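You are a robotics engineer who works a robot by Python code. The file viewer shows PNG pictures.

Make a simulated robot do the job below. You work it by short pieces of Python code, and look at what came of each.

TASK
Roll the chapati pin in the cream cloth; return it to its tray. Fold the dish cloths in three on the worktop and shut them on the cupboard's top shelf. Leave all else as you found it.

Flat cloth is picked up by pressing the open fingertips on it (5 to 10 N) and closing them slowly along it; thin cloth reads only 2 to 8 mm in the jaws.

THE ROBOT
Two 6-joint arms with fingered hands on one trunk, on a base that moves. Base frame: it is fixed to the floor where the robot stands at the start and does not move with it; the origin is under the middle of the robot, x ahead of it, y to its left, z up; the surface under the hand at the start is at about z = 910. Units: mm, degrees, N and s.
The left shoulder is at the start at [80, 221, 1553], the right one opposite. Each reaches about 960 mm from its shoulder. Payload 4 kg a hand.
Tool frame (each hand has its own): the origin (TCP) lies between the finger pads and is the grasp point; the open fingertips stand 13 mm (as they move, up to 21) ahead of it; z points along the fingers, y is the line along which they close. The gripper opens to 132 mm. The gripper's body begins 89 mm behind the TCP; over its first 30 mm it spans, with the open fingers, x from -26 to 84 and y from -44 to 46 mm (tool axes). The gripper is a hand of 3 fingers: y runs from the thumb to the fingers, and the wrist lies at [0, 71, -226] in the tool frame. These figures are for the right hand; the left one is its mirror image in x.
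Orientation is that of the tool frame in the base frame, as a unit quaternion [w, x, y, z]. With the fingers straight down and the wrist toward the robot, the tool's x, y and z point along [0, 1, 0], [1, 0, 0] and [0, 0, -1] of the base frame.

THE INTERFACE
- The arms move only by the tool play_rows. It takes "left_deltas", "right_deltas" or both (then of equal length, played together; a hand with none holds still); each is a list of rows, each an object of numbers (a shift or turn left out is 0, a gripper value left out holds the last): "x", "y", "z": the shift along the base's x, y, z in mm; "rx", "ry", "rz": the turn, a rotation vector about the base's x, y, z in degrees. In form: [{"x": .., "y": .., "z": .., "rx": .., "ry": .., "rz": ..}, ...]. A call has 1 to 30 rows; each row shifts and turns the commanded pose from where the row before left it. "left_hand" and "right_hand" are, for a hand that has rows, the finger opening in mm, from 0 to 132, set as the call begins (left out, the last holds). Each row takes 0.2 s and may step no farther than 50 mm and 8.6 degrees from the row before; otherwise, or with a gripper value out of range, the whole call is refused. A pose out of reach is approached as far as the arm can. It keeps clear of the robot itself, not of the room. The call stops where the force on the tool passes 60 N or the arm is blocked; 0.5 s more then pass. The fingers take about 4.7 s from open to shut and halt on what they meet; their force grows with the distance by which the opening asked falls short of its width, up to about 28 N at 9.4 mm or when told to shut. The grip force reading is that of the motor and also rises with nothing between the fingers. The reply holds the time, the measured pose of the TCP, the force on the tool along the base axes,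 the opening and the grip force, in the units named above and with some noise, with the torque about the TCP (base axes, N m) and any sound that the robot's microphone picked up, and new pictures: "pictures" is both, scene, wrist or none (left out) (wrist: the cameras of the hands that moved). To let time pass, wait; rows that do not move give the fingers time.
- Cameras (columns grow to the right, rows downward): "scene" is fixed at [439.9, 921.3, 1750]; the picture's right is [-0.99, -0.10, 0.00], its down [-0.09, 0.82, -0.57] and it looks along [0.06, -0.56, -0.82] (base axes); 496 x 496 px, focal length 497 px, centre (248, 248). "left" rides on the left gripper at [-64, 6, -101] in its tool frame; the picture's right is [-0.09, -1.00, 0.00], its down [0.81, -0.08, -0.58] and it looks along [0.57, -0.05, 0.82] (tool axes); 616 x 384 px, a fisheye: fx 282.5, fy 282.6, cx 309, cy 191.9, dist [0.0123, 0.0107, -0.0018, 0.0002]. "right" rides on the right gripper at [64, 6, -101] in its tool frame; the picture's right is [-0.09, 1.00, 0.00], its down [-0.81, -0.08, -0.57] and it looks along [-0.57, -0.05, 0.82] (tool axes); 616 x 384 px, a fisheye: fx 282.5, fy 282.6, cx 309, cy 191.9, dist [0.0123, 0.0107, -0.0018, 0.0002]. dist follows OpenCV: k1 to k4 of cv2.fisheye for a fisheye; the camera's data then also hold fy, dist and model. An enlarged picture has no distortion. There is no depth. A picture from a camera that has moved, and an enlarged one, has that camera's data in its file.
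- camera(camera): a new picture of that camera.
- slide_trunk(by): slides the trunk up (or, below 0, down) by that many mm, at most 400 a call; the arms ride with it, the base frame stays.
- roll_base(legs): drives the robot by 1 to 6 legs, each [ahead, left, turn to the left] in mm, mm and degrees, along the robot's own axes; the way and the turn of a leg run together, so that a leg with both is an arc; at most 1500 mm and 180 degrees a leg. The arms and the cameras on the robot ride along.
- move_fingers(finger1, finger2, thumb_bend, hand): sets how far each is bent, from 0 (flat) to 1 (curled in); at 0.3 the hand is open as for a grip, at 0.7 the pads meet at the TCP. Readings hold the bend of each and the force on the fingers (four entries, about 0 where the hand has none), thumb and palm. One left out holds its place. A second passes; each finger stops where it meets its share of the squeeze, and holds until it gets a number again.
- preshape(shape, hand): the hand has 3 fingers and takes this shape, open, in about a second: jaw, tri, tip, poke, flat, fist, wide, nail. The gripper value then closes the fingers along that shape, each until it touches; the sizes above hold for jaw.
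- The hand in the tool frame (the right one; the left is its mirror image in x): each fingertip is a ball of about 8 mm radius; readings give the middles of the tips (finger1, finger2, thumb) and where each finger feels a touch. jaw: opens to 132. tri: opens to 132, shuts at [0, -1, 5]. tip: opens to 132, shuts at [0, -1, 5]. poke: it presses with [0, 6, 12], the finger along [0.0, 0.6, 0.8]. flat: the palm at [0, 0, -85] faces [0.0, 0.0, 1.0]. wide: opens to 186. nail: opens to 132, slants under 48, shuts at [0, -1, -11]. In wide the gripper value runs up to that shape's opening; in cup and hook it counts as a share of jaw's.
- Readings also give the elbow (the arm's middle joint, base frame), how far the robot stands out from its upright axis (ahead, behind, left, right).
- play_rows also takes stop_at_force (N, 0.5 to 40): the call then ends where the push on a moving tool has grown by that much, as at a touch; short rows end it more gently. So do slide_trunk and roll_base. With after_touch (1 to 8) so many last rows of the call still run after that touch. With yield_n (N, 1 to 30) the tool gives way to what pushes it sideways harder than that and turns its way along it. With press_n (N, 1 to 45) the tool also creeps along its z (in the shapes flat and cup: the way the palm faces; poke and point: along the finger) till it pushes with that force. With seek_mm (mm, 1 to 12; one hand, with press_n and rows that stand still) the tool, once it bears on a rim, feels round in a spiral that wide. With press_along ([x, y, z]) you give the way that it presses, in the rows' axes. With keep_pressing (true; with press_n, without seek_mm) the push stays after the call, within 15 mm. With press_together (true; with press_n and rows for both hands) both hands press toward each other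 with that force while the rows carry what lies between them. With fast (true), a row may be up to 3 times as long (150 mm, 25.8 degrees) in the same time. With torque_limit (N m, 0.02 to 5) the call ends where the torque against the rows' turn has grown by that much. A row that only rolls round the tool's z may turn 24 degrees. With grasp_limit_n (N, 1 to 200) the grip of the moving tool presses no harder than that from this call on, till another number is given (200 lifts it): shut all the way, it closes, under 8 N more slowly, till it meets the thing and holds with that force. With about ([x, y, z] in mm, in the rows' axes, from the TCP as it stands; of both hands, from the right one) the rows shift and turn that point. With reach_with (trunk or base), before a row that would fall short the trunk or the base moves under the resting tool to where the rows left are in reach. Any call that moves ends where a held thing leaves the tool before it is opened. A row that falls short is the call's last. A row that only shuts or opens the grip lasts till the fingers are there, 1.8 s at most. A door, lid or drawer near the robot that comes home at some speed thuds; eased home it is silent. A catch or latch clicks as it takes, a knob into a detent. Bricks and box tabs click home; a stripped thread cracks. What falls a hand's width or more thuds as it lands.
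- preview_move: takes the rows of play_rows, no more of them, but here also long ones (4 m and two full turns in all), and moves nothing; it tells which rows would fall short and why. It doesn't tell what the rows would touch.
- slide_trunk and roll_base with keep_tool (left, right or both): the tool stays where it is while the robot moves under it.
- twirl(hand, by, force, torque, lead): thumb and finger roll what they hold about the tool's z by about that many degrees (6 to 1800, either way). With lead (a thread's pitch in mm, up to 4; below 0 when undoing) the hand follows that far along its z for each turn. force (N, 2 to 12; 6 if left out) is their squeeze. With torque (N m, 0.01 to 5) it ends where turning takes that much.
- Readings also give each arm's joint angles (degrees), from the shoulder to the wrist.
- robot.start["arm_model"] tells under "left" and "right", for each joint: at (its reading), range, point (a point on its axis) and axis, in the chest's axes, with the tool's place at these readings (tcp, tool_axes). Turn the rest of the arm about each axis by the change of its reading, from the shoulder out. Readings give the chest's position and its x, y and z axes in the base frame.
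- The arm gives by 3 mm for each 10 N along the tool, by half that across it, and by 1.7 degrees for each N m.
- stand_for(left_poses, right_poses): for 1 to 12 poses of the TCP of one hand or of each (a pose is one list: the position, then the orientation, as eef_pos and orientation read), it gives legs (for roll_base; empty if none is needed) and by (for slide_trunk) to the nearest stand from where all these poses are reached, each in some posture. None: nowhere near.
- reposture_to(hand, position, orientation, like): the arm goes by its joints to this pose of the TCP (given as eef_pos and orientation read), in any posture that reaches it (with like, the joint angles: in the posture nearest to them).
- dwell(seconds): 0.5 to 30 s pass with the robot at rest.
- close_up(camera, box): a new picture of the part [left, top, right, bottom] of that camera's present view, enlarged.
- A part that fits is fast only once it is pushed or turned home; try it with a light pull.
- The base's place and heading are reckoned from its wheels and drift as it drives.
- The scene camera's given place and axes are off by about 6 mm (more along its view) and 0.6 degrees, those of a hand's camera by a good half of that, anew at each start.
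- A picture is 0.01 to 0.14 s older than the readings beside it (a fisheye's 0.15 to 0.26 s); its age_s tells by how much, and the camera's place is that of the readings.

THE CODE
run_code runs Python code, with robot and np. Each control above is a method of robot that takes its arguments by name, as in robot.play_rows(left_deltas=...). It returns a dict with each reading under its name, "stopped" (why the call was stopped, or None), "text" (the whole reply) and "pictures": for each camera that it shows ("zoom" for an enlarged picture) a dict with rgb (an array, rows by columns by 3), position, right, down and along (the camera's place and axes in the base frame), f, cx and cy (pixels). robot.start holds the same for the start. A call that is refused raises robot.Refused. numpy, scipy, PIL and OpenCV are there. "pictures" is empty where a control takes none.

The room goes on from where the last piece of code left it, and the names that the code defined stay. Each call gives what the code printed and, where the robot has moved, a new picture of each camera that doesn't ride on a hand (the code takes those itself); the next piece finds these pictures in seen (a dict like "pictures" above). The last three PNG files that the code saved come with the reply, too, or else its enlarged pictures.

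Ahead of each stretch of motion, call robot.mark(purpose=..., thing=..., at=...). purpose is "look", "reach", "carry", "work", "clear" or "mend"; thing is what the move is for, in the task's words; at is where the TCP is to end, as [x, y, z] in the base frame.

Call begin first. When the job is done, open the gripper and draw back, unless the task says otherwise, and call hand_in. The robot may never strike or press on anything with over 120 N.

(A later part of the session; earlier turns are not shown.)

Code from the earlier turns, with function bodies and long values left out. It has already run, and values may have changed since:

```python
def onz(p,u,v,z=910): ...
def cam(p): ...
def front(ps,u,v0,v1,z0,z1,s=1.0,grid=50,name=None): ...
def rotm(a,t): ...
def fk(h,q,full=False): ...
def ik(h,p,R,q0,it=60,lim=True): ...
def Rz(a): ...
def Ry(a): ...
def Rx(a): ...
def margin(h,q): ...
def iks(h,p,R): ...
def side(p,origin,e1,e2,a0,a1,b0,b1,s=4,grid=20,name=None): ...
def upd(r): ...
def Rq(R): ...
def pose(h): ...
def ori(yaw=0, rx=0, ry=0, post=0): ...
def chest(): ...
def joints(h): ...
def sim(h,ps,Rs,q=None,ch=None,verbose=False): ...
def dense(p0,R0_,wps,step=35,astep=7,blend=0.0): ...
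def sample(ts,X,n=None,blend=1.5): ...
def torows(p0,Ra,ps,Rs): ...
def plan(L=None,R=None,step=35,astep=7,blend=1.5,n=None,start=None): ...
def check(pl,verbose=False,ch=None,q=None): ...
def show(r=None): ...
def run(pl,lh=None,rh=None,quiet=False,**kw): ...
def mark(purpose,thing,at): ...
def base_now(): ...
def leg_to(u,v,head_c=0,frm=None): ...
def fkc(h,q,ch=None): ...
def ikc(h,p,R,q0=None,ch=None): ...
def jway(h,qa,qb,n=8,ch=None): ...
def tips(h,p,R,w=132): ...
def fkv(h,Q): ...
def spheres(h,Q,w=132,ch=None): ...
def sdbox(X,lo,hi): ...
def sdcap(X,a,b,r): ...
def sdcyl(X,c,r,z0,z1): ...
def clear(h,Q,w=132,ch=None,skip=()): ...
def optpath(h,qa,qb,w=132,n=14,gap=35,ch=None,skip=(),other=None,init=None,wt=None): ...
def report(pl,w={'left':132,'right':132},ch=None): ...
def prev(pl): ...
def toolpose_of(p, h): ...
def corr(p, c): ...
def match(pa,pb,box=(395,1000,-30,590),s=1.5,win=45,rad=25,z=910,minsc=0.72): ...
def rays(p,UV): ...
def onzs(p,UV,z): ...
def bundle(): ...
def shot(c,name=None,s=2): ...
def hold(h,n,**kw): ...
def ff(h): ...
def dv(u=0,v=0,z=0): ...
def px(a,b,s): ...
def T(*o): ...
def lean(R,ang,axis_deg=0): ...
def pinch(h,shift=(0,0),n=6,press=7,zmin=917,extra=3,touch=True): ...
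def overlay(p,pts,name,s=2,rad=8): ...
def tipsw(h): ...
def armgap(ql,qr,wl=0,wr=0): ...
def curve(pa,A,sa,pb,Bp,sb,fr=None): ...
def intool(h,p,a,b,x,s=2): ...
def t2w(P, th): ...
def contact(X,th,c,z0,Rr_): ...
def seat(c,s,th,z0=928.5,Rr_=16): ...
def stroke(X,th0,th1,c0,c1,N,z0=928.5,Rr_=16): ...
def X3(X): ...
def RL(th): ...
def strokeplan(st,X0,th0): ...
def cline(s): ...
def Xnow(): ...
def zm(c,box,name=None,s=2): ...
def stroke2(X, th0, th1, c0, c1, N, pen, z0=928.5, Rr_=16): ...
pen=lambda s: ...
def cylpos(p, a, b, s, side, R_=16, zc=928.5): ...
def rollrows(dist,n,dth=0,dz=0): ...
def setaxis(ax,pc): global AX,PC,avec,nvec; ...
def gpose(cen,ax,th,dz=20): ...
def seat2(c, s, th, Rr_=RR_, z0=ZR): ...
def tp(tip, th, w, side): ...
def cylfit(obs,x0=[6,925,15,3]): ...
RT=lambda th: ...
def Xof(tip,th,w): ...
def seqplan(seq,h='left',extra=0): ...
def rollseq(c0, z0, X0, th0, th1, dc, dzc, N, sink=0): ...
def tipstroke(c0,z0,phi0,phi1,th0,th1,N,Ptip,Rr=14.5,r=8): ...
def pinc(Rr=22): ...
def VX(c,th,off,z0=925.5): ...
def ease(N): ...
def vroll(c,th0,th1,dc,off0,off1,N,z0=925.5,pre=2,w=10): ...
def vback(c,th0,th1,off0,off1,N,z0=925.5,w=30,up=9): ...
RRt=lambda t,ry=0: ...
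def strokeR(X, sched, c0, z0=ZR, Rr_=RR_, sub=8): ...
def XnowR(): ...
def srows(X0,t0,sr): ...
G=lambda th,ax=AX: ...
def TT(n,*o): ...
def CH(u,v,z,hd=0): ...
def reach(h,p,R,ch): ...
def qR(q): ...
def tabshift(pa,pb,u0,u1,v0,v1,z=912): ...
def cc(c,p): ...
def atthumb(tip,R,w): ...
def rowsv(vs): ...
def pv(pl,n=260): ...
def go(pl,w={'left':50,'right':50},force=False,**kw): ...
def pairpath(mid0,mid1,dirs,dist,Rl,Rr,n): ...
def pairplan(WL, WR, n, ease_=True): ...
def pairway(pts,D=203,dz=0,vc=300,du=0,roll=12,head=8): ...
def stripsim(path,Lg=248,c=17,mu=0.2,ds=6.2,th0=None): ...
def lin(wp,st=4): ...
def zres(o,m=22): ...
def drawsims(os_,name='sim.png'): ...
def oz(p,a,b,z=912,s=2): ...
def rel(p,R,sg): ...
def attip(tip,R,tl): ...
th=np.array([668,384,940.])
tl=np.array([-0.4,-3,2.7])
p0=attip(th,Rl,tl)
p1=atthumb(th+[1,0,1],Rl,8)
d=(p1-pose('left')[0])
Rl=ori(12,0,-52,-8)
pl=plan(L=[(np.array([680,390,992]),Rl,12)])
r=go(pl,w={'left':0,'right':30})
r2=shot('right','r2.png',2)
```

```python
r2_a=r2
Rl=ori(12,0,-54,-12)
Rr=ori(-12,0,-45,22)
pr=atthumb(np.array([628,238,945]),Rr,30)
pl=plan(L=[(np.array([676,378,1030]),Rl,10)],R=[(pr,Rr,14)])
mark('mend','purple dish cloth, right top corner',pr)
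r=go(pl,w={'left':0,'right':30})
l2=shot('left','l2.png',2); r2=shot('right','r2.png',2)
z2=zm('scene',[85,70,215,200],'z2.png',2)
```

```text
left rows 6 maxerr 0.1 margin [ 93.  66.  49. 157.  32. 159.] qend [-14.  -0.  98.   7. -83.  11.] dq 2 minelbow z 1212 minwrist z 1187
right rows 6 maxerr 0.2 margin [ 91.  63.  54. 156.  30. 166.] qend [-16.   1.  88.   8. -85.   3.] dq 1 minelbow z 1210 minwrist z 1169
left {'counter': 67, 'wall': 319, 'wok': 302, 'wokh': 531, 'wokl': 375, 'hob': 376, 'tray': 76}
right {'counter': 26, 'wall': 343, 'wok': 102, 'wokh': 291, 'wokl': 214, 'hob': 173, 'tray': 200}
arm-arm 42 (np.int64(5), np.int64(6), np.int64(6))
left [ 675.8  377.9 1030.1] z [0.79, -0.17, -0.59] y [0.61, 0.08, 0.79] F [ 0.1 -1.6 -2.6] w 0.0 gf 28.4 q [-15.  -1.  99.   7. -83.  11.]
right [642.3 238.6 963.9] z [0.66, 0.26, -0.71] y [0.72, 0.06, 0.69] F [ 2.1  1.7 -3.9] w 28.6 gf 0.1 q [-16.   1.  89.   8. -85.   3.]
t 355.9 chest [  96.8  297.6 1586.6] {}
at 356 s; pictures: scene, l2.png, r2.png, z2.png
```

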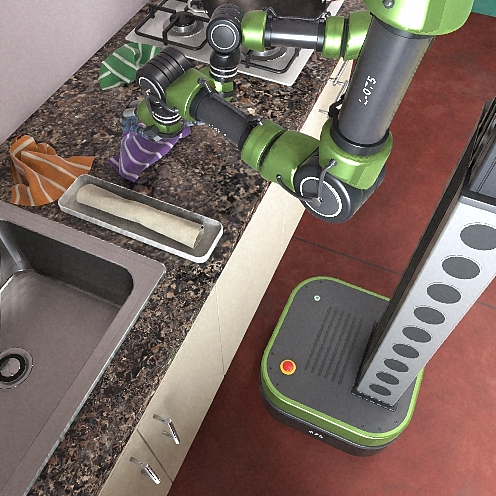

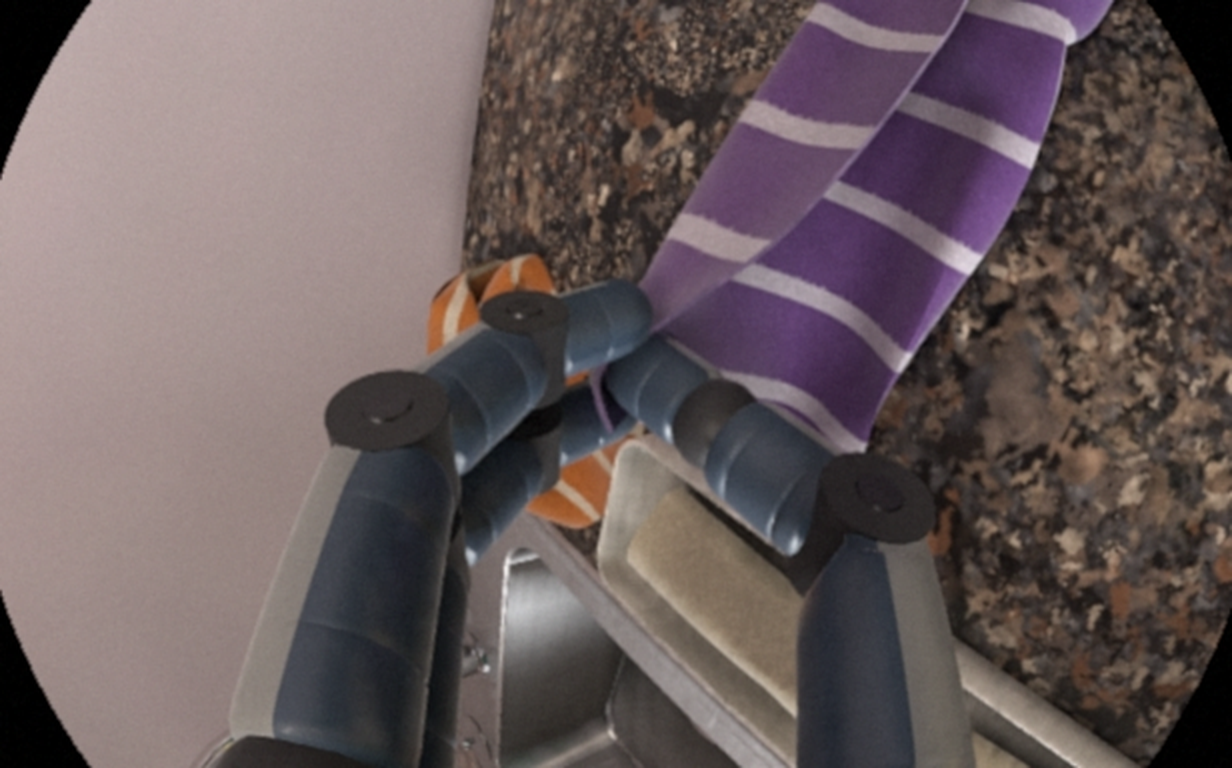

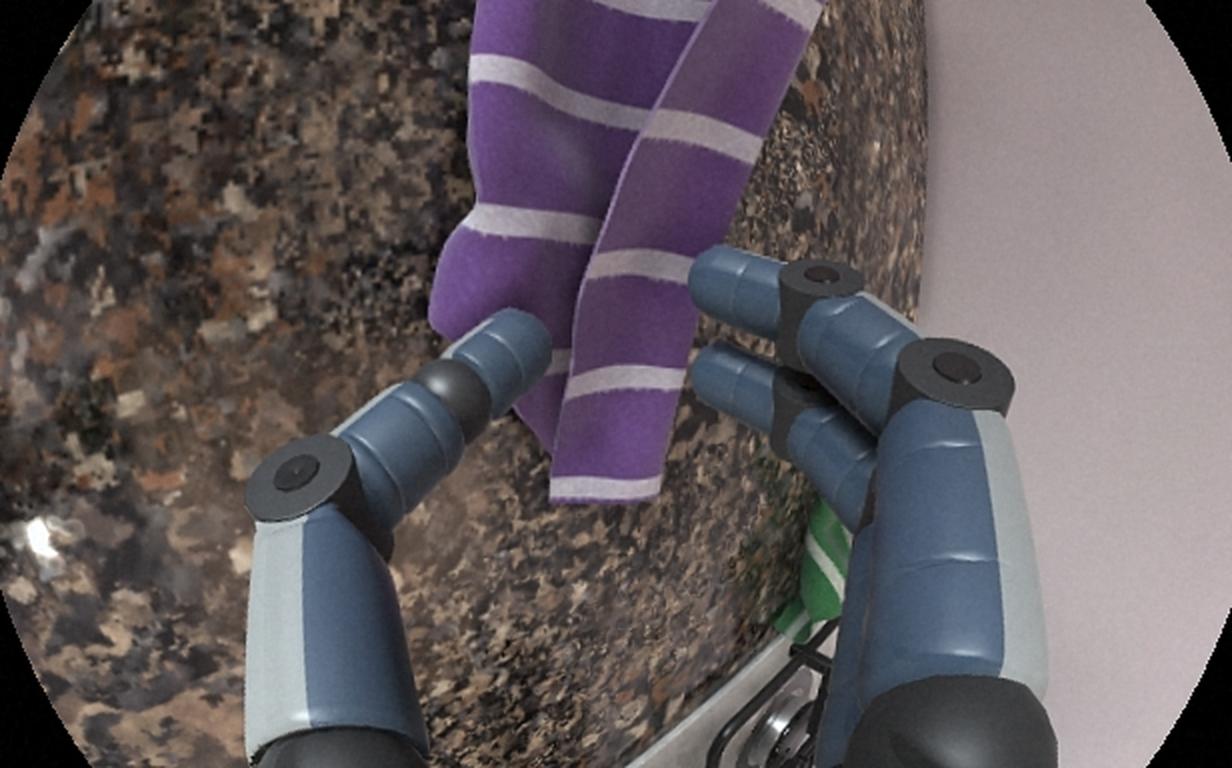

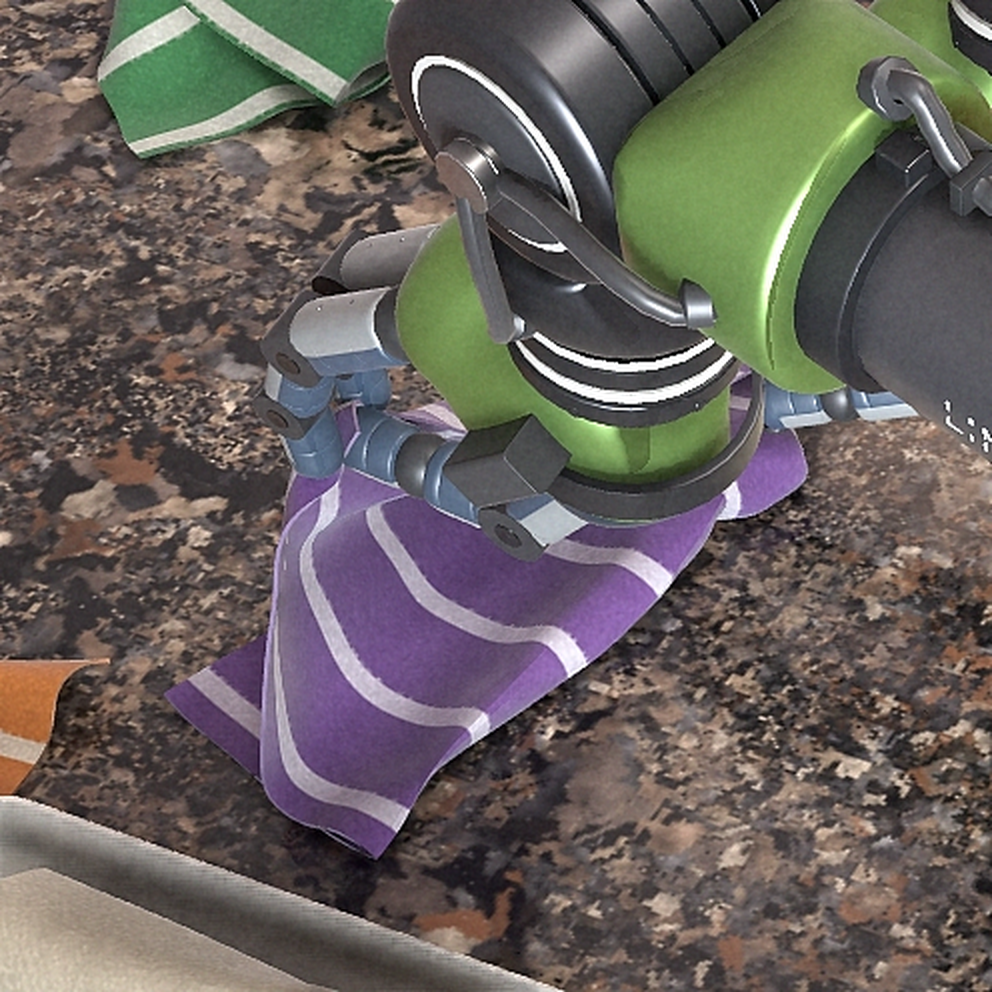

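```python
e4=TT('S4 edge l',(l2,934,52,2),(r2,655,110,2))
TT('S4 edge r',(l2,945,35,2),(r2,641,137,2))
TT('S4 mid fold',(l2,1035,155,2),(r2,470,67,2))
for z in (925,930,935,940,945): print(z,'S5',oz(r2,588,268,z),'S6',oz(r2,568,388,z),'corner',oz(r2,551,500,z))
TT('corner?',(r2_a,540,318,2),(r2,551,500,2))
TT('S6?',(r2_a,536,173,2),(r2,568,388,2))
```

```text
S4 edge l [655.3 288.5 962.9] [0.7 0.7]
S4 edge r [654.4 282.5 959.6] [0.9 0.9]
S4 mid fold [631.5 302.8 926.1] [1. 1.]
925 S5 [666. 249. 925.] S6 [657. 215. 925.] corner [648. 181. 925.]
930 S5 [662. 250. 930.] S6 [653. 218. 930.] corner [644. 185. 930.]
935 S5 [658. 251. 935.] S6 [649. 220. 935.] corner [641. 188. 935.]
940 S5 [654. 252. 940.] S6 [645. 222. 940.] corner [637. 192. 940.]
945 S5 [649. 253. 945.] S6 [642. 224. 945.] corner [634. 196. 945.]
corner? [661.3 165.5 903.5] [0.5 0.5]
S6? [661.7 211.8 916.9] [0.8 0.8]
at 356 s; pictures: none, as the robot has not moved
```

```python
Ra=ori(-12,0,-45,26); Rb=ori(-12,0,-46,12)
W=[(atthumb(np.array([646,258,937]),Ra,29),Ra,10),(atthumb(np.array([666,258,935.5]),Ra,29),Ra,7),(atthumb(np.array([668,203,936]),Rb,29),Rb,9)]
pl=plan(R=W,blend=1.0)
mark('mend','purple dish cloth, right top corner',W[-1][0])
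r=go(pl,w={'left':0,'right':30})
print(tipsw('right'))
r2=shot('right','r2.png',2)
zr=zm('right',[200,80,400,260],'zr.png',2)
```

```text
right rows 14 maxerr 0.2 margin [ 90.  68.  60. 156.  31. 164.] qend [-12.   5.  82.   8. -81.   8.] dq 2 minelbow z 1213 minwrist z 1162
right {'counter': 16, 'wall': 305, 'wok': 111, 'wokh': 293, 'wokl': 207, 'hob': 192, 'tray': 181}
arm-arm 35 (np.int64(3), np.int64(6), np.int64(6))
left [ 675.8  377.4 1030.3] z [0.79, -0.17, -0.59] y [0.61, 0.08, 0.79] F [ 0.2 -1.4 -2.8] w 0.0 gf 28.5 q [-15.  -1.  99.   7. -83.  11.]
right [682.1 200.7 955.3] z [0.7, 0.15, -0.7] y [0.71, -0.06, 0.7] F [ 2.5  2.5 -4.6] w 28.6 gf 0.0 q [-12.   5.  83.   8. -81.   8.]
t 359.0 chest [  97.1  297.3 1586.6] {}
[[701.1 211.9 969.6]
 [702.5 188.8 965.9]
 [667.4 202.  935.6]]
at 359 s; pictures: scene, r2.png, zr.png
```

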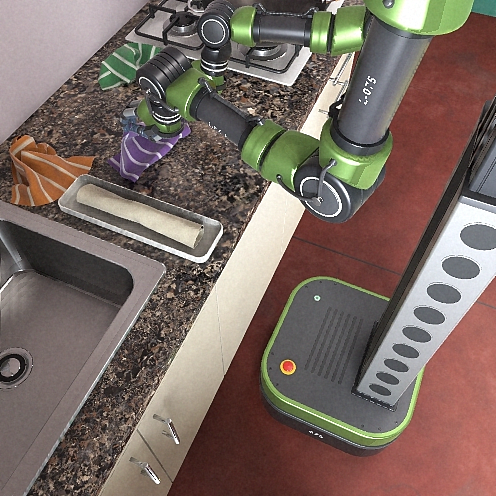

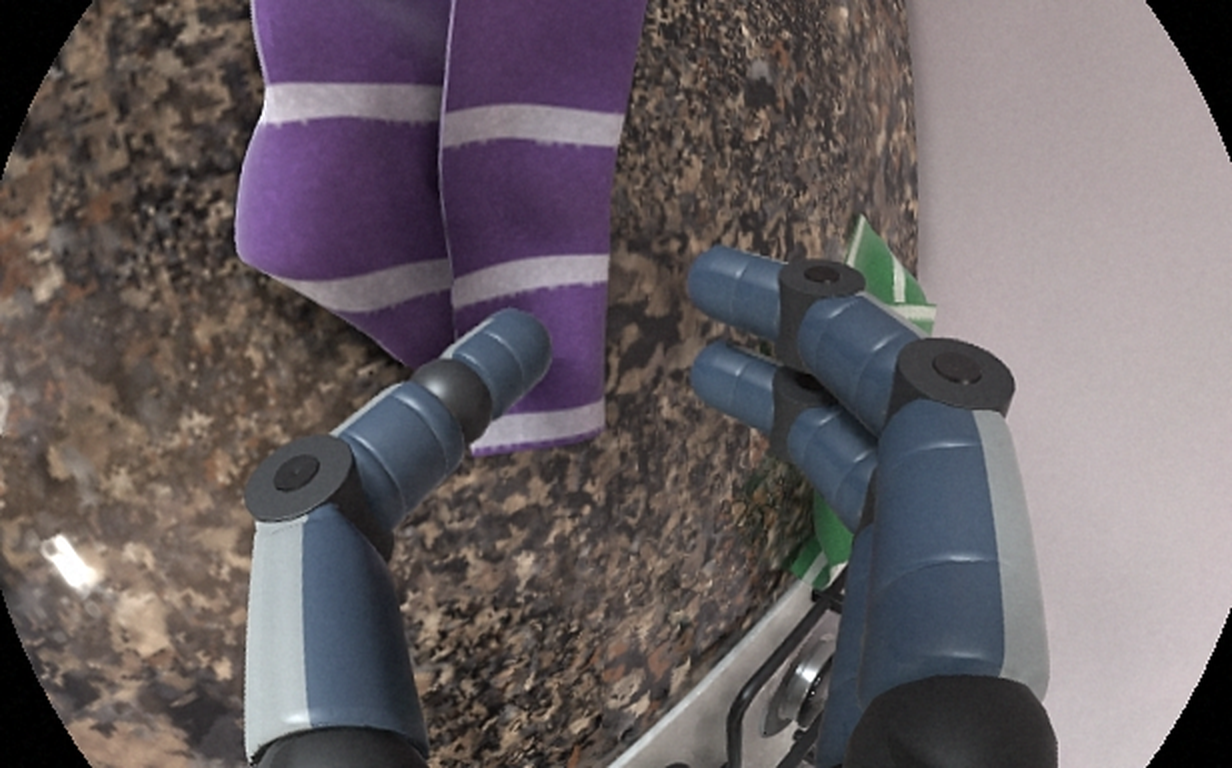

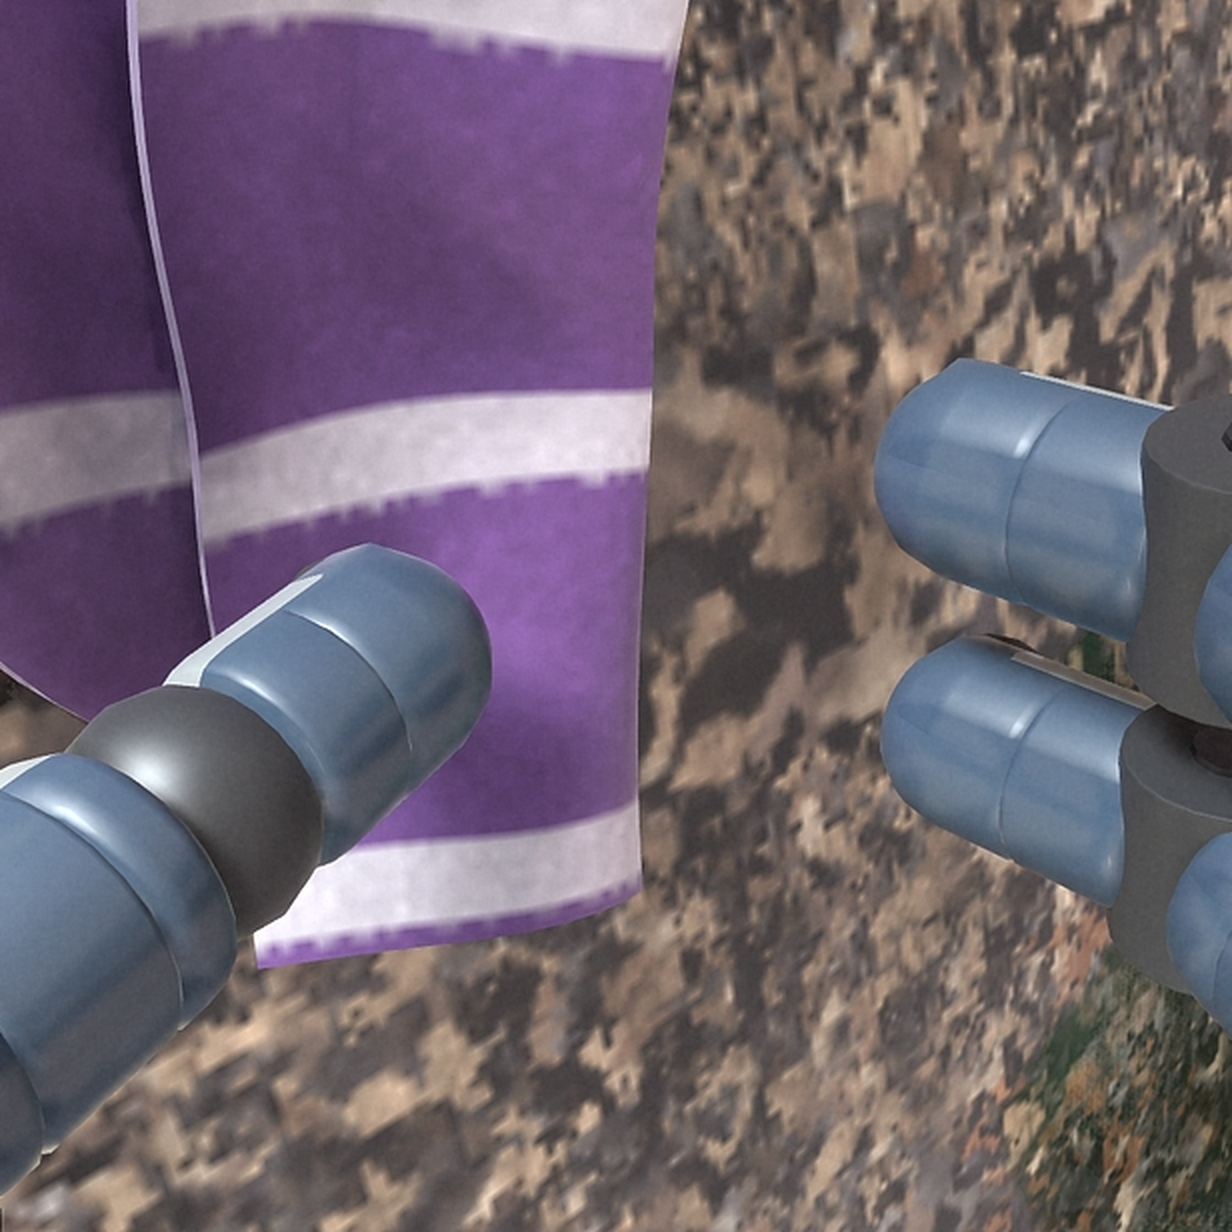

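```python
Rl=ori(12,0,-58,-14)
Ra=ori(-12,0,-45,28)
W=[(atthumb(np.array([645,215,942]),ori(-12,0,-46,16),29),ori(-12,0,-46,16),12),(atthumb(np.array([628,262,940]),Ra,29),Ra,12)]
pl=plan(R=W)
mark('mend','purple dish cloth, right top corner',W[-1][0])
pl=plan(L=[(np.array([676,376,1036]),ori(12,0,-55,-12),2),(np.array([672,368,1062]),Rl,6)],R=W)
r=go(pl,w={'left':0,'right':30})
print(tipsw('right'))
l2=shot('left','l2.png',2); r2=shot('right','r2.png',2)
```

```text
left rows 10 maxerr 0.0 margin [ 92.  64.  43. 157.  32. 161.] qend [-15.  -2. 104.   7. -82.  10.] dq 1 minelbow z 1211 minwrist z 1219
right rows 10 maxerr 0.1 margin [ 89.  68.  60. 156.  31. 164.] qend [-18.   3.  85.   8. -84.  -1.] dq 2 minelbow z 1213 minwrist z 1163
left {'counter': 103, 'wall': 323, 'wok': 301, 'wokh': 526, 'wokl': 376, 'hob': 381, 'tray': 112}
right {'counter': 18, 'wall': 308, 'wok': 111, 'wokh': 293, 'wokl': 207, 'hob': 192, 'tray': 176}
arm-arm 42 (np.int64(9), np.int64(6), np.int64(8))
left [ 672.3  368.  1061.7] z [0.82, -0.2, -0.54] y [0.56, 0.08, 0.83] F [-0.1 -1.8 -2.7] w 0.0 gf 28.2 q [-16.  -2. 104.   7. -83.  10.]
right [642.4 264.1 959.8] z [0.63, 0.33, -0.7] y [0.7, 0.14, 0.7] F [ 2.6  2.2 -4. ] w 28.6 gf 0.1 q [-18.   2.  87.   8. -84.  -1.]
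t 361.4 chest [  96.7  297.5 1586.6] {}
[[657.8 280.  974. ]
 [665.3 258.1 970.4]
 [627.9 261.3 940.2]]
at 362 s; pictures: scene, l2.png, r2.png
```

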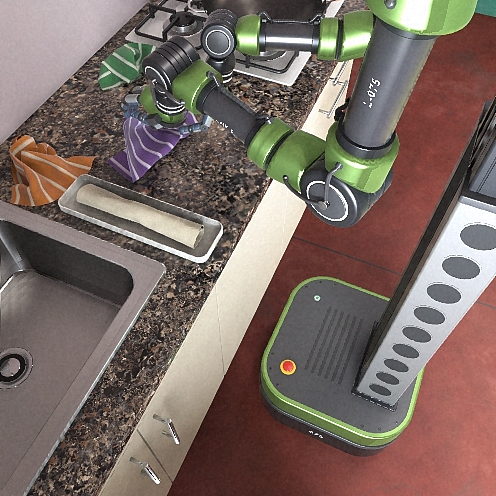

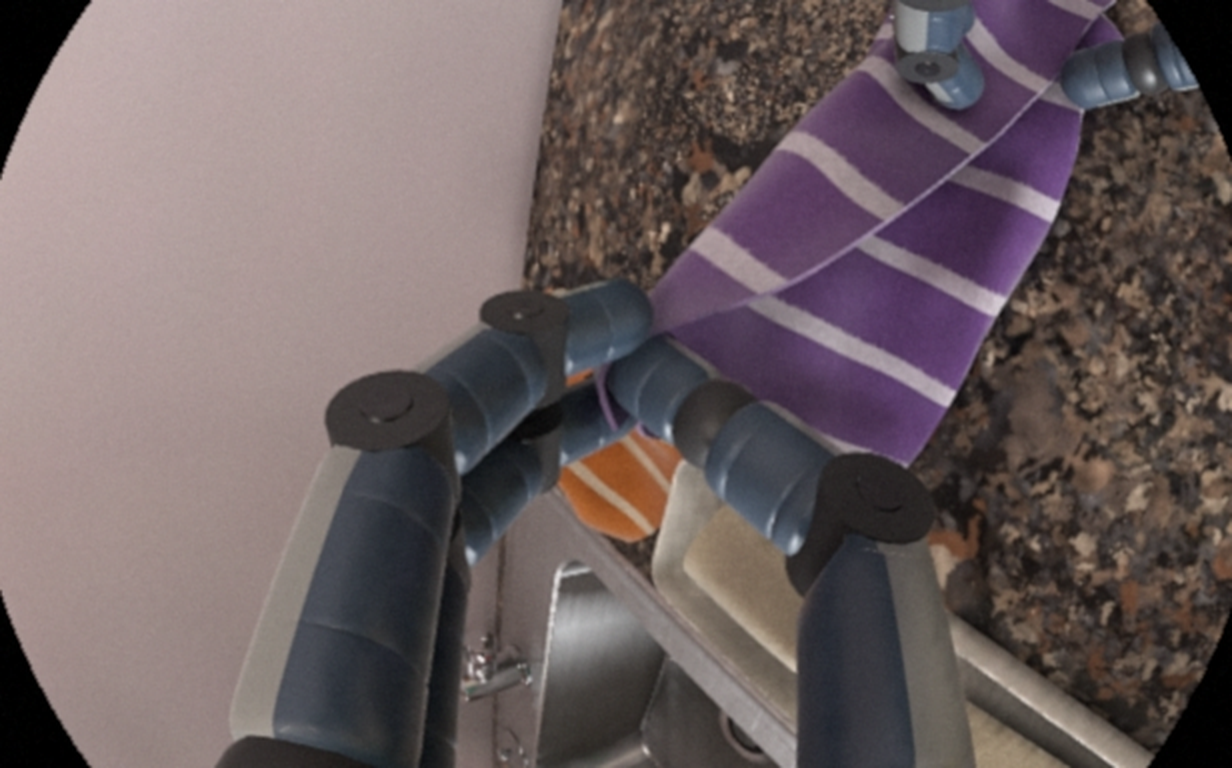

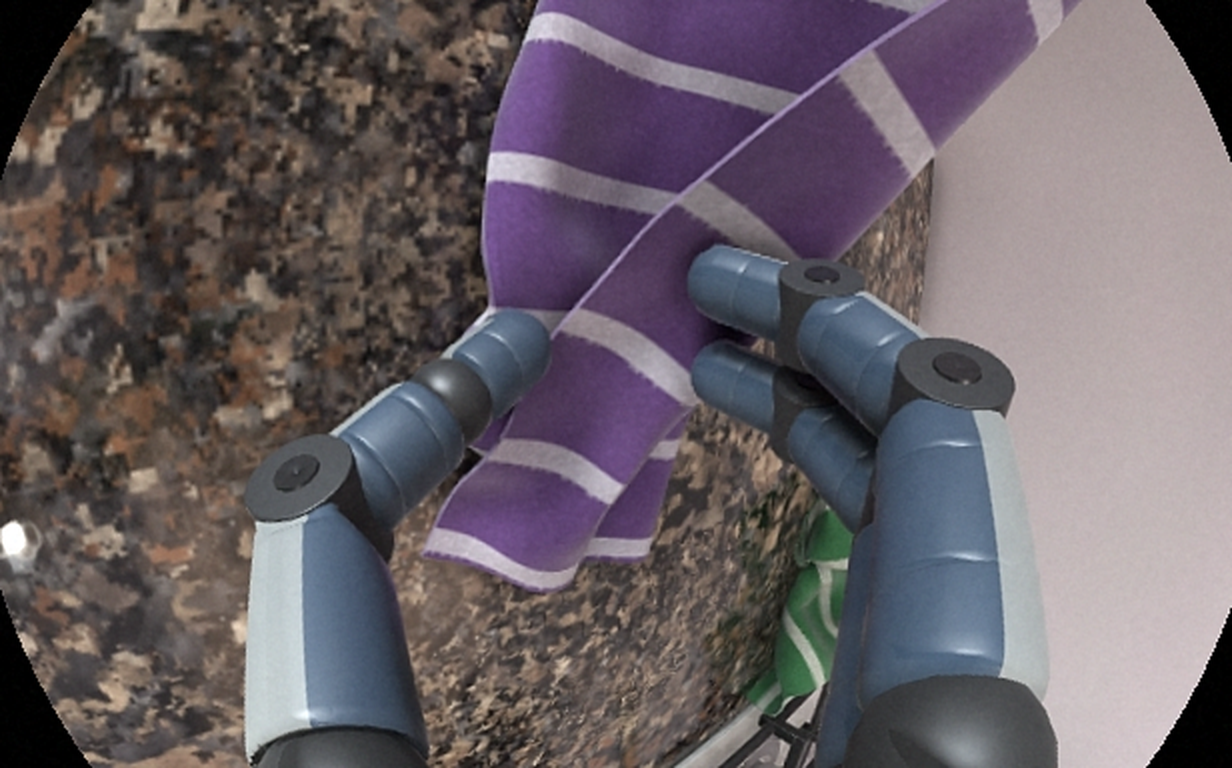

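```python
TT('S3 l',(l2,890,219,2),(r2,870,47,2))
TT('S3 r',(l2,903,207,2),(r2,838,70,2))
TT('S4 l',(l2,974,153,2),(r2,703,180,2))
TT('S4 r',(l2,984,144,2),(r2,678,200,2))
TT('S5 l',(l2,1042,92,2),(r2,578,306,2))
TT('S5 r',(l2,1050,82,2),(r2,558,328,2))
TT('S6 l',(l2,1095,18,2),(r2,503,440,2))
TT('S6 r',(l2,1102,10,2),(r2,488,458,2))
for z in (914,918,922,926): print(z,oz(r2,423,555,z))
TT('loop S4',(l2,1056,212,2),(r2,488,165,2))
TT('loop S3',(l2,1002,307,2),(r2,532,26,2))
print(tipsw('right'))
```

```text
S3 l [ 650.2  323.5 1007. ] [0.1 0.1]
S3 r [ 650.6  319.8 1000.8] [0.1 0.1]
S4 l [644.9 299.1 976.8] [0. 0.]
S4 r [644.6 295.1 971.1] [0. 0.]
S5 l [635.8 272.  952.9] [0.2 0.2]
S5 r [635.7 266.3 946.3] [0.1 0.1]
S6 l [625.6 239.5 939.2] [0.2 0.2]
S6 r [624.8 233.3 933.3] [0.1 0.1]
914 [613. 199. 914.]
918 [611. 201. 918.]
922 [610. 204. 922.]
926 [608. 207. 926.]
loop S4 [630.3 303.5 922.7] [0. 0.]
loop S3 [639.5 341.  924.1] [0.2 0.2]
[[657.8 280.  974. ]
 [665.3 258.1 970.4]
 [627.9 261.3 940.2]]
at 362 s; pictures: none, as the robot has not moved
```

```python
Ra=ori(-22,0,-48,22)
W=[(atthumb(np.array([621,274,937]),Ra,38),Ra,6),(atthumb(np.array([652,273,935.5]),Ra,38),Ra,7)]
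pl=plan(R=W,blend=0.8)
mark('mend','purple dish cloth, right top corner',W[-1][0])
r=go(pl,w={'left':0,'right':38},rh=38)
print(tipsw('right'))
l2=shot('left','l2.png',2); r2=shot('right','r2.png',2)
```

```text
right rows 8 maxerr 0.1 margin [ 88.  67.  61. 149.  32. 161.] qend [-17.   5.  81.  15. -78.   9.] dq 5 minelbow z 1212 minwrist z 1157
right {'counter': 17, 'wall': 315, 'wok': 138, 'wokh': 307, 'wokl': 236, 'hob': 235, 'tray': 176}
arm-arm 36 (np.int64(7), np.int64(6), np.int64(8))
left [ 672.4  368.1 1061.7] z [0.82, -0.2, -0.54] y [0.56, 0.08, 0.83] F [ 0.  -1.4 -2.9] w 0.0 gf 27.9 q [-16.  -3. 104.   7. -83.  10.]
right [669.3 268.5 957.2] z [0.68, 0.28, -0.67] y [0.72, -0.11, 0.69] F [ 2.3  2.5 -4.9] w 36.2 gf 0.1 q [-17.   5.  82.  15. -78.   9.]
t 363.7 chest [  97.   297.5 1586.6] {}
[[691.2 278.8 975.8]
 [693.5 255.6 969. ]
 [651.8 272.6 934.6]]
at 364 s; pictures: scene, l2.png, r2.png
```

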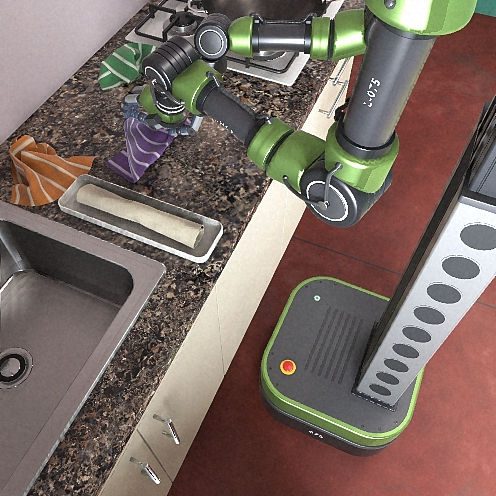

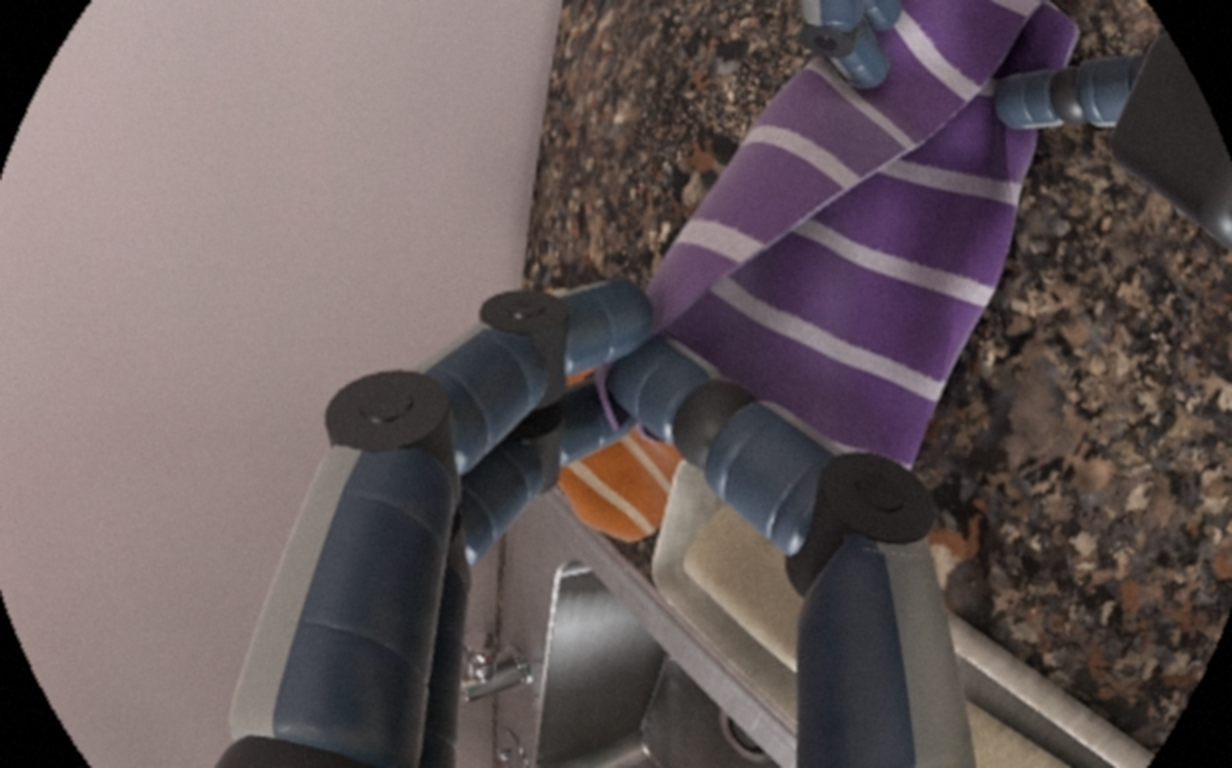

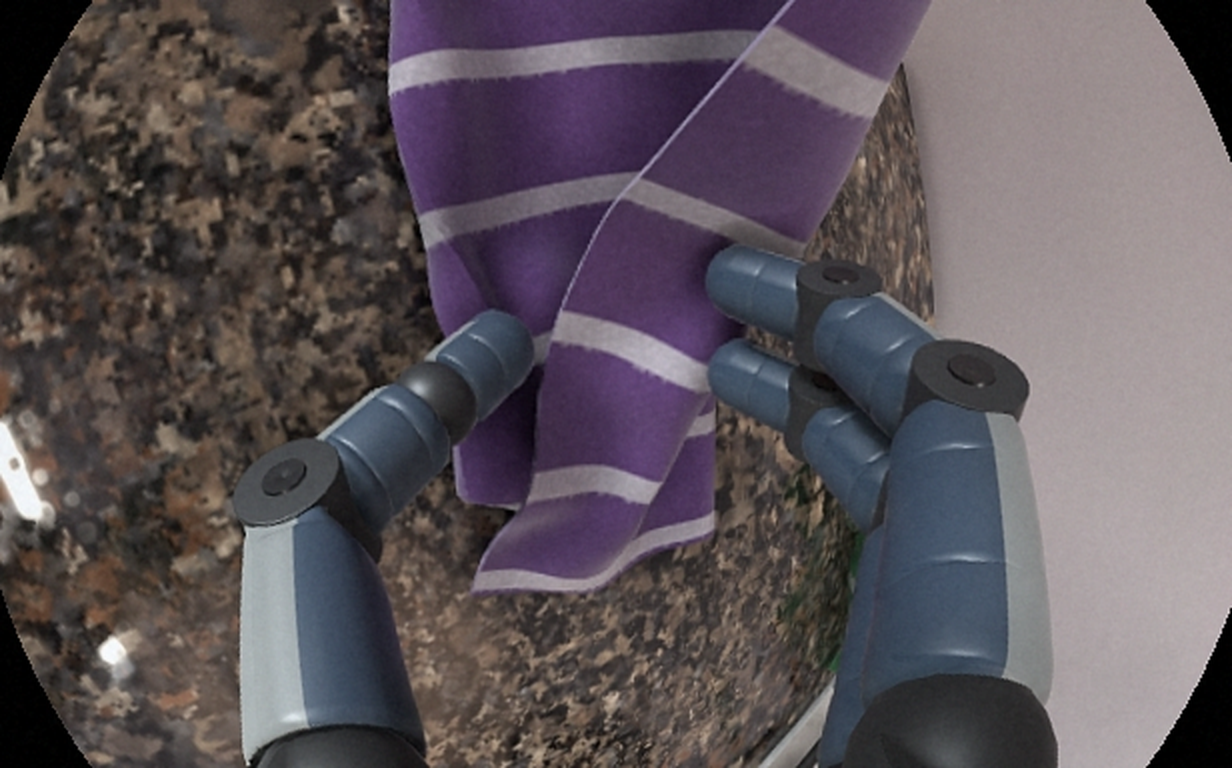

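```python
TT('S3 l',(l2,848,189,2),(r2,770,25,2))
TT('S3 r',(l2,860,179,2),(r2,742,62,2))
TT('S4 l',(l2,909,149,2),(r2,637,178,2))
TT('S4 r',(l2,916,144,2),(r2,620,197,2))
TT('S5 l',(l2,968,100,2),(r2,562,310,2))
TT('S5 r',(l2,979,89,2),(r2,553,340,2))
TT('S6 l',(l2,1028,15,2),(r2,534,473,2))
TT('S6 r',(l2,1038,5,2),(r2,527,503,2))
TT('loop S4',(l2,1018,193,2),(r2,422,230,2))
TT('loop S3',(l2,988,297,2),(r2,390,78,2))
TT('bulge',(l2,1077,28,2),(r2,460,498,2))
for z in (914,918,922,926): print(z,oz(r2,472,592,z))
print(tipsw('right'))
```

```text
S3 l [ 662.7  318.9 1008.6] [0.3 0.3]
S3 r [ 663.8  315.4 1002.2] [0.4 0.4]
S4 l [665.5 301.9 975.4] [0.1 0.1]
S4 r [666.9 299.1 968.6] [0. 0.]
S5 l [659.5 279.1 952.9] [0.1 0.1]
S5 r [658.1 273.3 949. ] [0.3 0.3]
S6 l [646.3 245.6 946.8] [0.7 0.7]
S6 r [642.9 240.7 946.7] [0.3 0.3]
loop S4 [642.7 302.1 932.3] [0. 0.]
loop S3 [646.  339.6 923.7] [0.4 0.4]
bulge [633.1 241.4 932. ] [0.5 0.5]
914 [633. 205. 914.]
918 [632. 207. 918.]
922 [630. 210. 922.]
926 [629. 213. 926.]
[[691.2 278.8 975.8]
 [693.5 255.6 969. ]
 [651.8 272.6 934.6]]
at 364 s; pictures: none, as the robot has not moved
```

```python
Ra=ori(-22,0,-44,28)
W=[(atthumb(np.array([645,278,941]),ori(-22,0,-47,24),37),ori(-22,0,-47,24),6),(atthumb(np.array([646,294,947]),Ra,37),Ra,7),(atthumb(np.array([676,295,947]),Ra,37),Ra,7)]
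pl=plan(R=W,blend=0.8)
mark('mend','purple dish cloth, right top corner',W[-1][0])
r=go(pl,w={'left':0,'right':38})
print(tipsw('right'))
l2=shot('left','l2.png',2); r2=shot('right','r2.png',2)
```

```text
right rows 10 maxerr 0.1 margin [ 88.  71.  65. 149.  30. 163.] qend [-18.  13.  74.  15. -84.   5.] dq 2 minelbow z 1216 minwrist z 1160
right {'counter': 18, 'wall': 288, 'wok': 140, 'wokh': 307, 'wokl': 233, 'hob': 237, 'tray': 154}
arm-arm 19 (np.int64(7), np.int64(4), np.int64(6))
left [ 672.3  368.2 1061.7] z [0.82, -0.2, -0.54] y [0.56, 0.08, 0.83] F [-0.2 -1.6 -2.6] w 0.0 gf 28.1 q [-16.  -3. 104.   7. -83.  10.]
right [694.9 294.  968. ] z [0.62, 0.33, -0.72] y [0.76, -0.02, 0.65] F [ 2.5  2.8 -3.8] w 36.2 gf 0.1 q [-18.  12.  76.  15. -84.   6.]
t 366.1 chest [  97.4  297.7 1586.6] {}
[[716.7 307.  985.1]
 [720.9 283.9 978.8]
 [676.  295.8 946.4]]
at 366 s; pictures: scene, l2.png, r2.png
```

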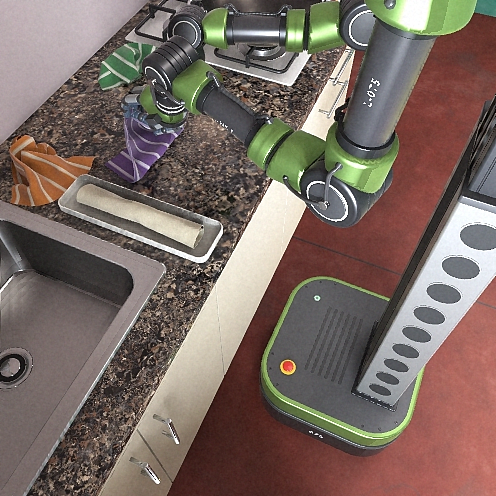

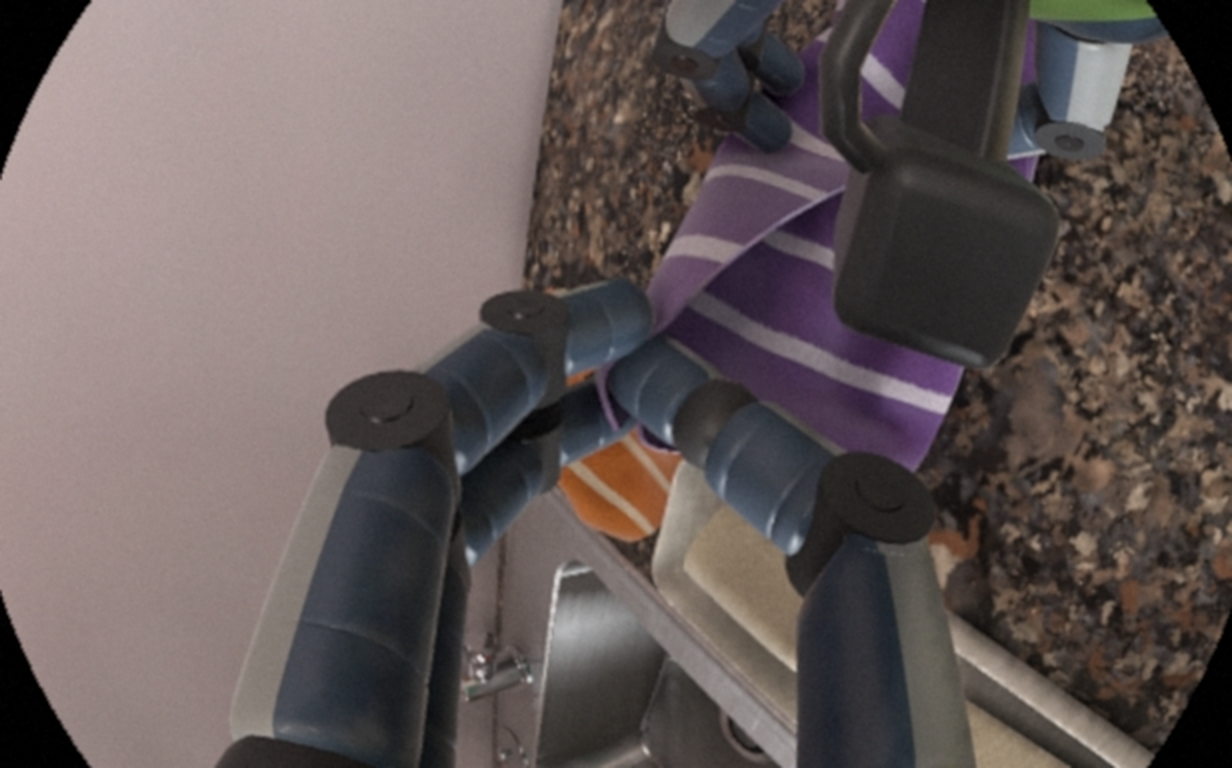

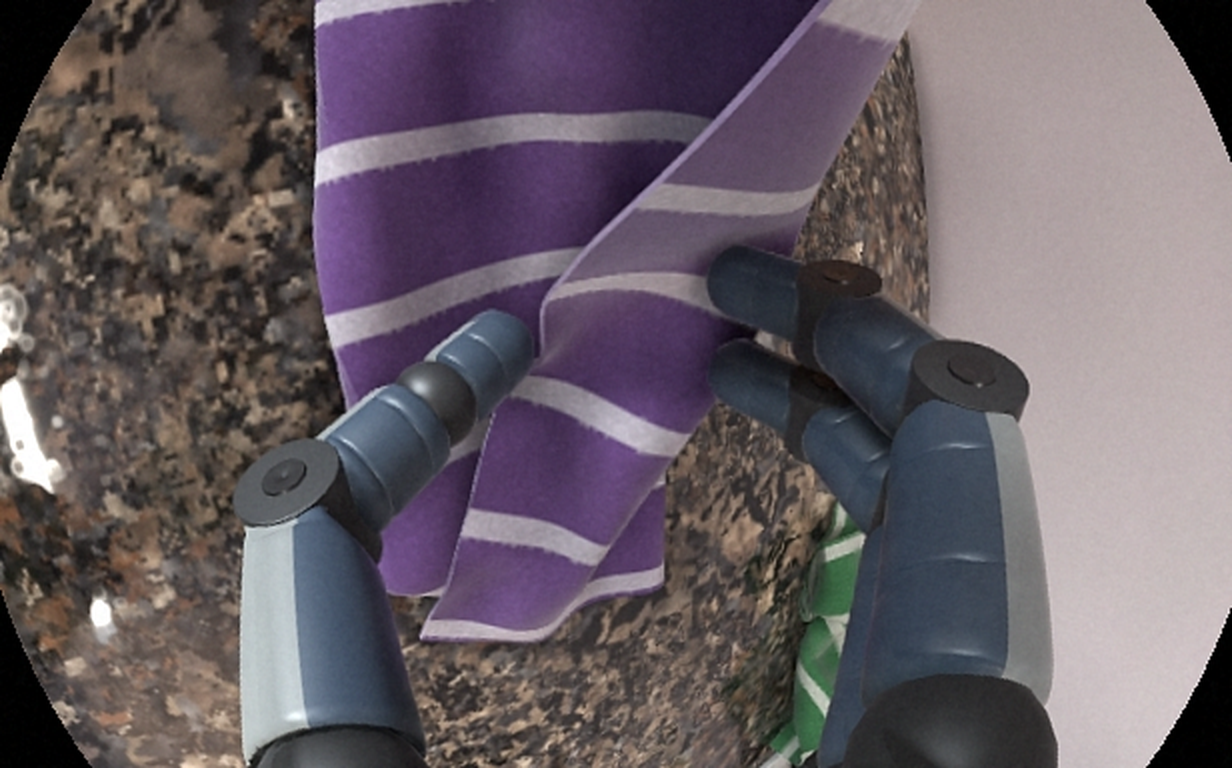

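```python
a=TT('S3 l',(l2,820,199,2),(r2,662,183,2))
b=TT('S3 r',(l2,832,193,2),(r2,638,207,2))
def chain(p,prev,a,b,d):
    # points on the pixel ray at distance d from prev
    P0=onz(p,*px(a,b,2),900); P1=onz(p,*px(a,b,2),1000)
    e=(P1-P0)/np.linalg.norm(P1-P0); t=(prev-P0)@e; h2=d*d-np.sum((P0+t*e-prev)**2)
    if h2<0: return [P0+t*e]
    return [P0+(t-np.sqrt(h2))*e,P0+(t+np.sqrt(h2))*e]
cur=np.array(b)
for nm,(x,y) in dict(S4=(543,303),S5=(505,398),S6=(460,537),S7=(421,638)).items():
    c=chain(r2,cur,x,y,38.3); print(nm,np.round(c)); cur=c[0]
zr=zm('right',[170,60,400,330],'zr.png',2)
z2=zm('scene',[95,90,195,190],'z2.png',2)
```

```text
S3 l [ 662.3  323.3 1020. ] [0.2 0.2]
S3 r [ 661.3  321.2 1017.2] [0.2 0.2]
S4 [[ 669.  308.  982.]
 [ 634.  317. 1043.]]
S5 [[ 674.  285.  952.]
 [ 646.  304. 1012.]]
S6 [[659. 251. 941.]
 [649. 272. 977.]]
S7 [[644. 219. 929.]
 [637. 251. 972.]]
at 366 s; pictures: zr.png, z2.png
```

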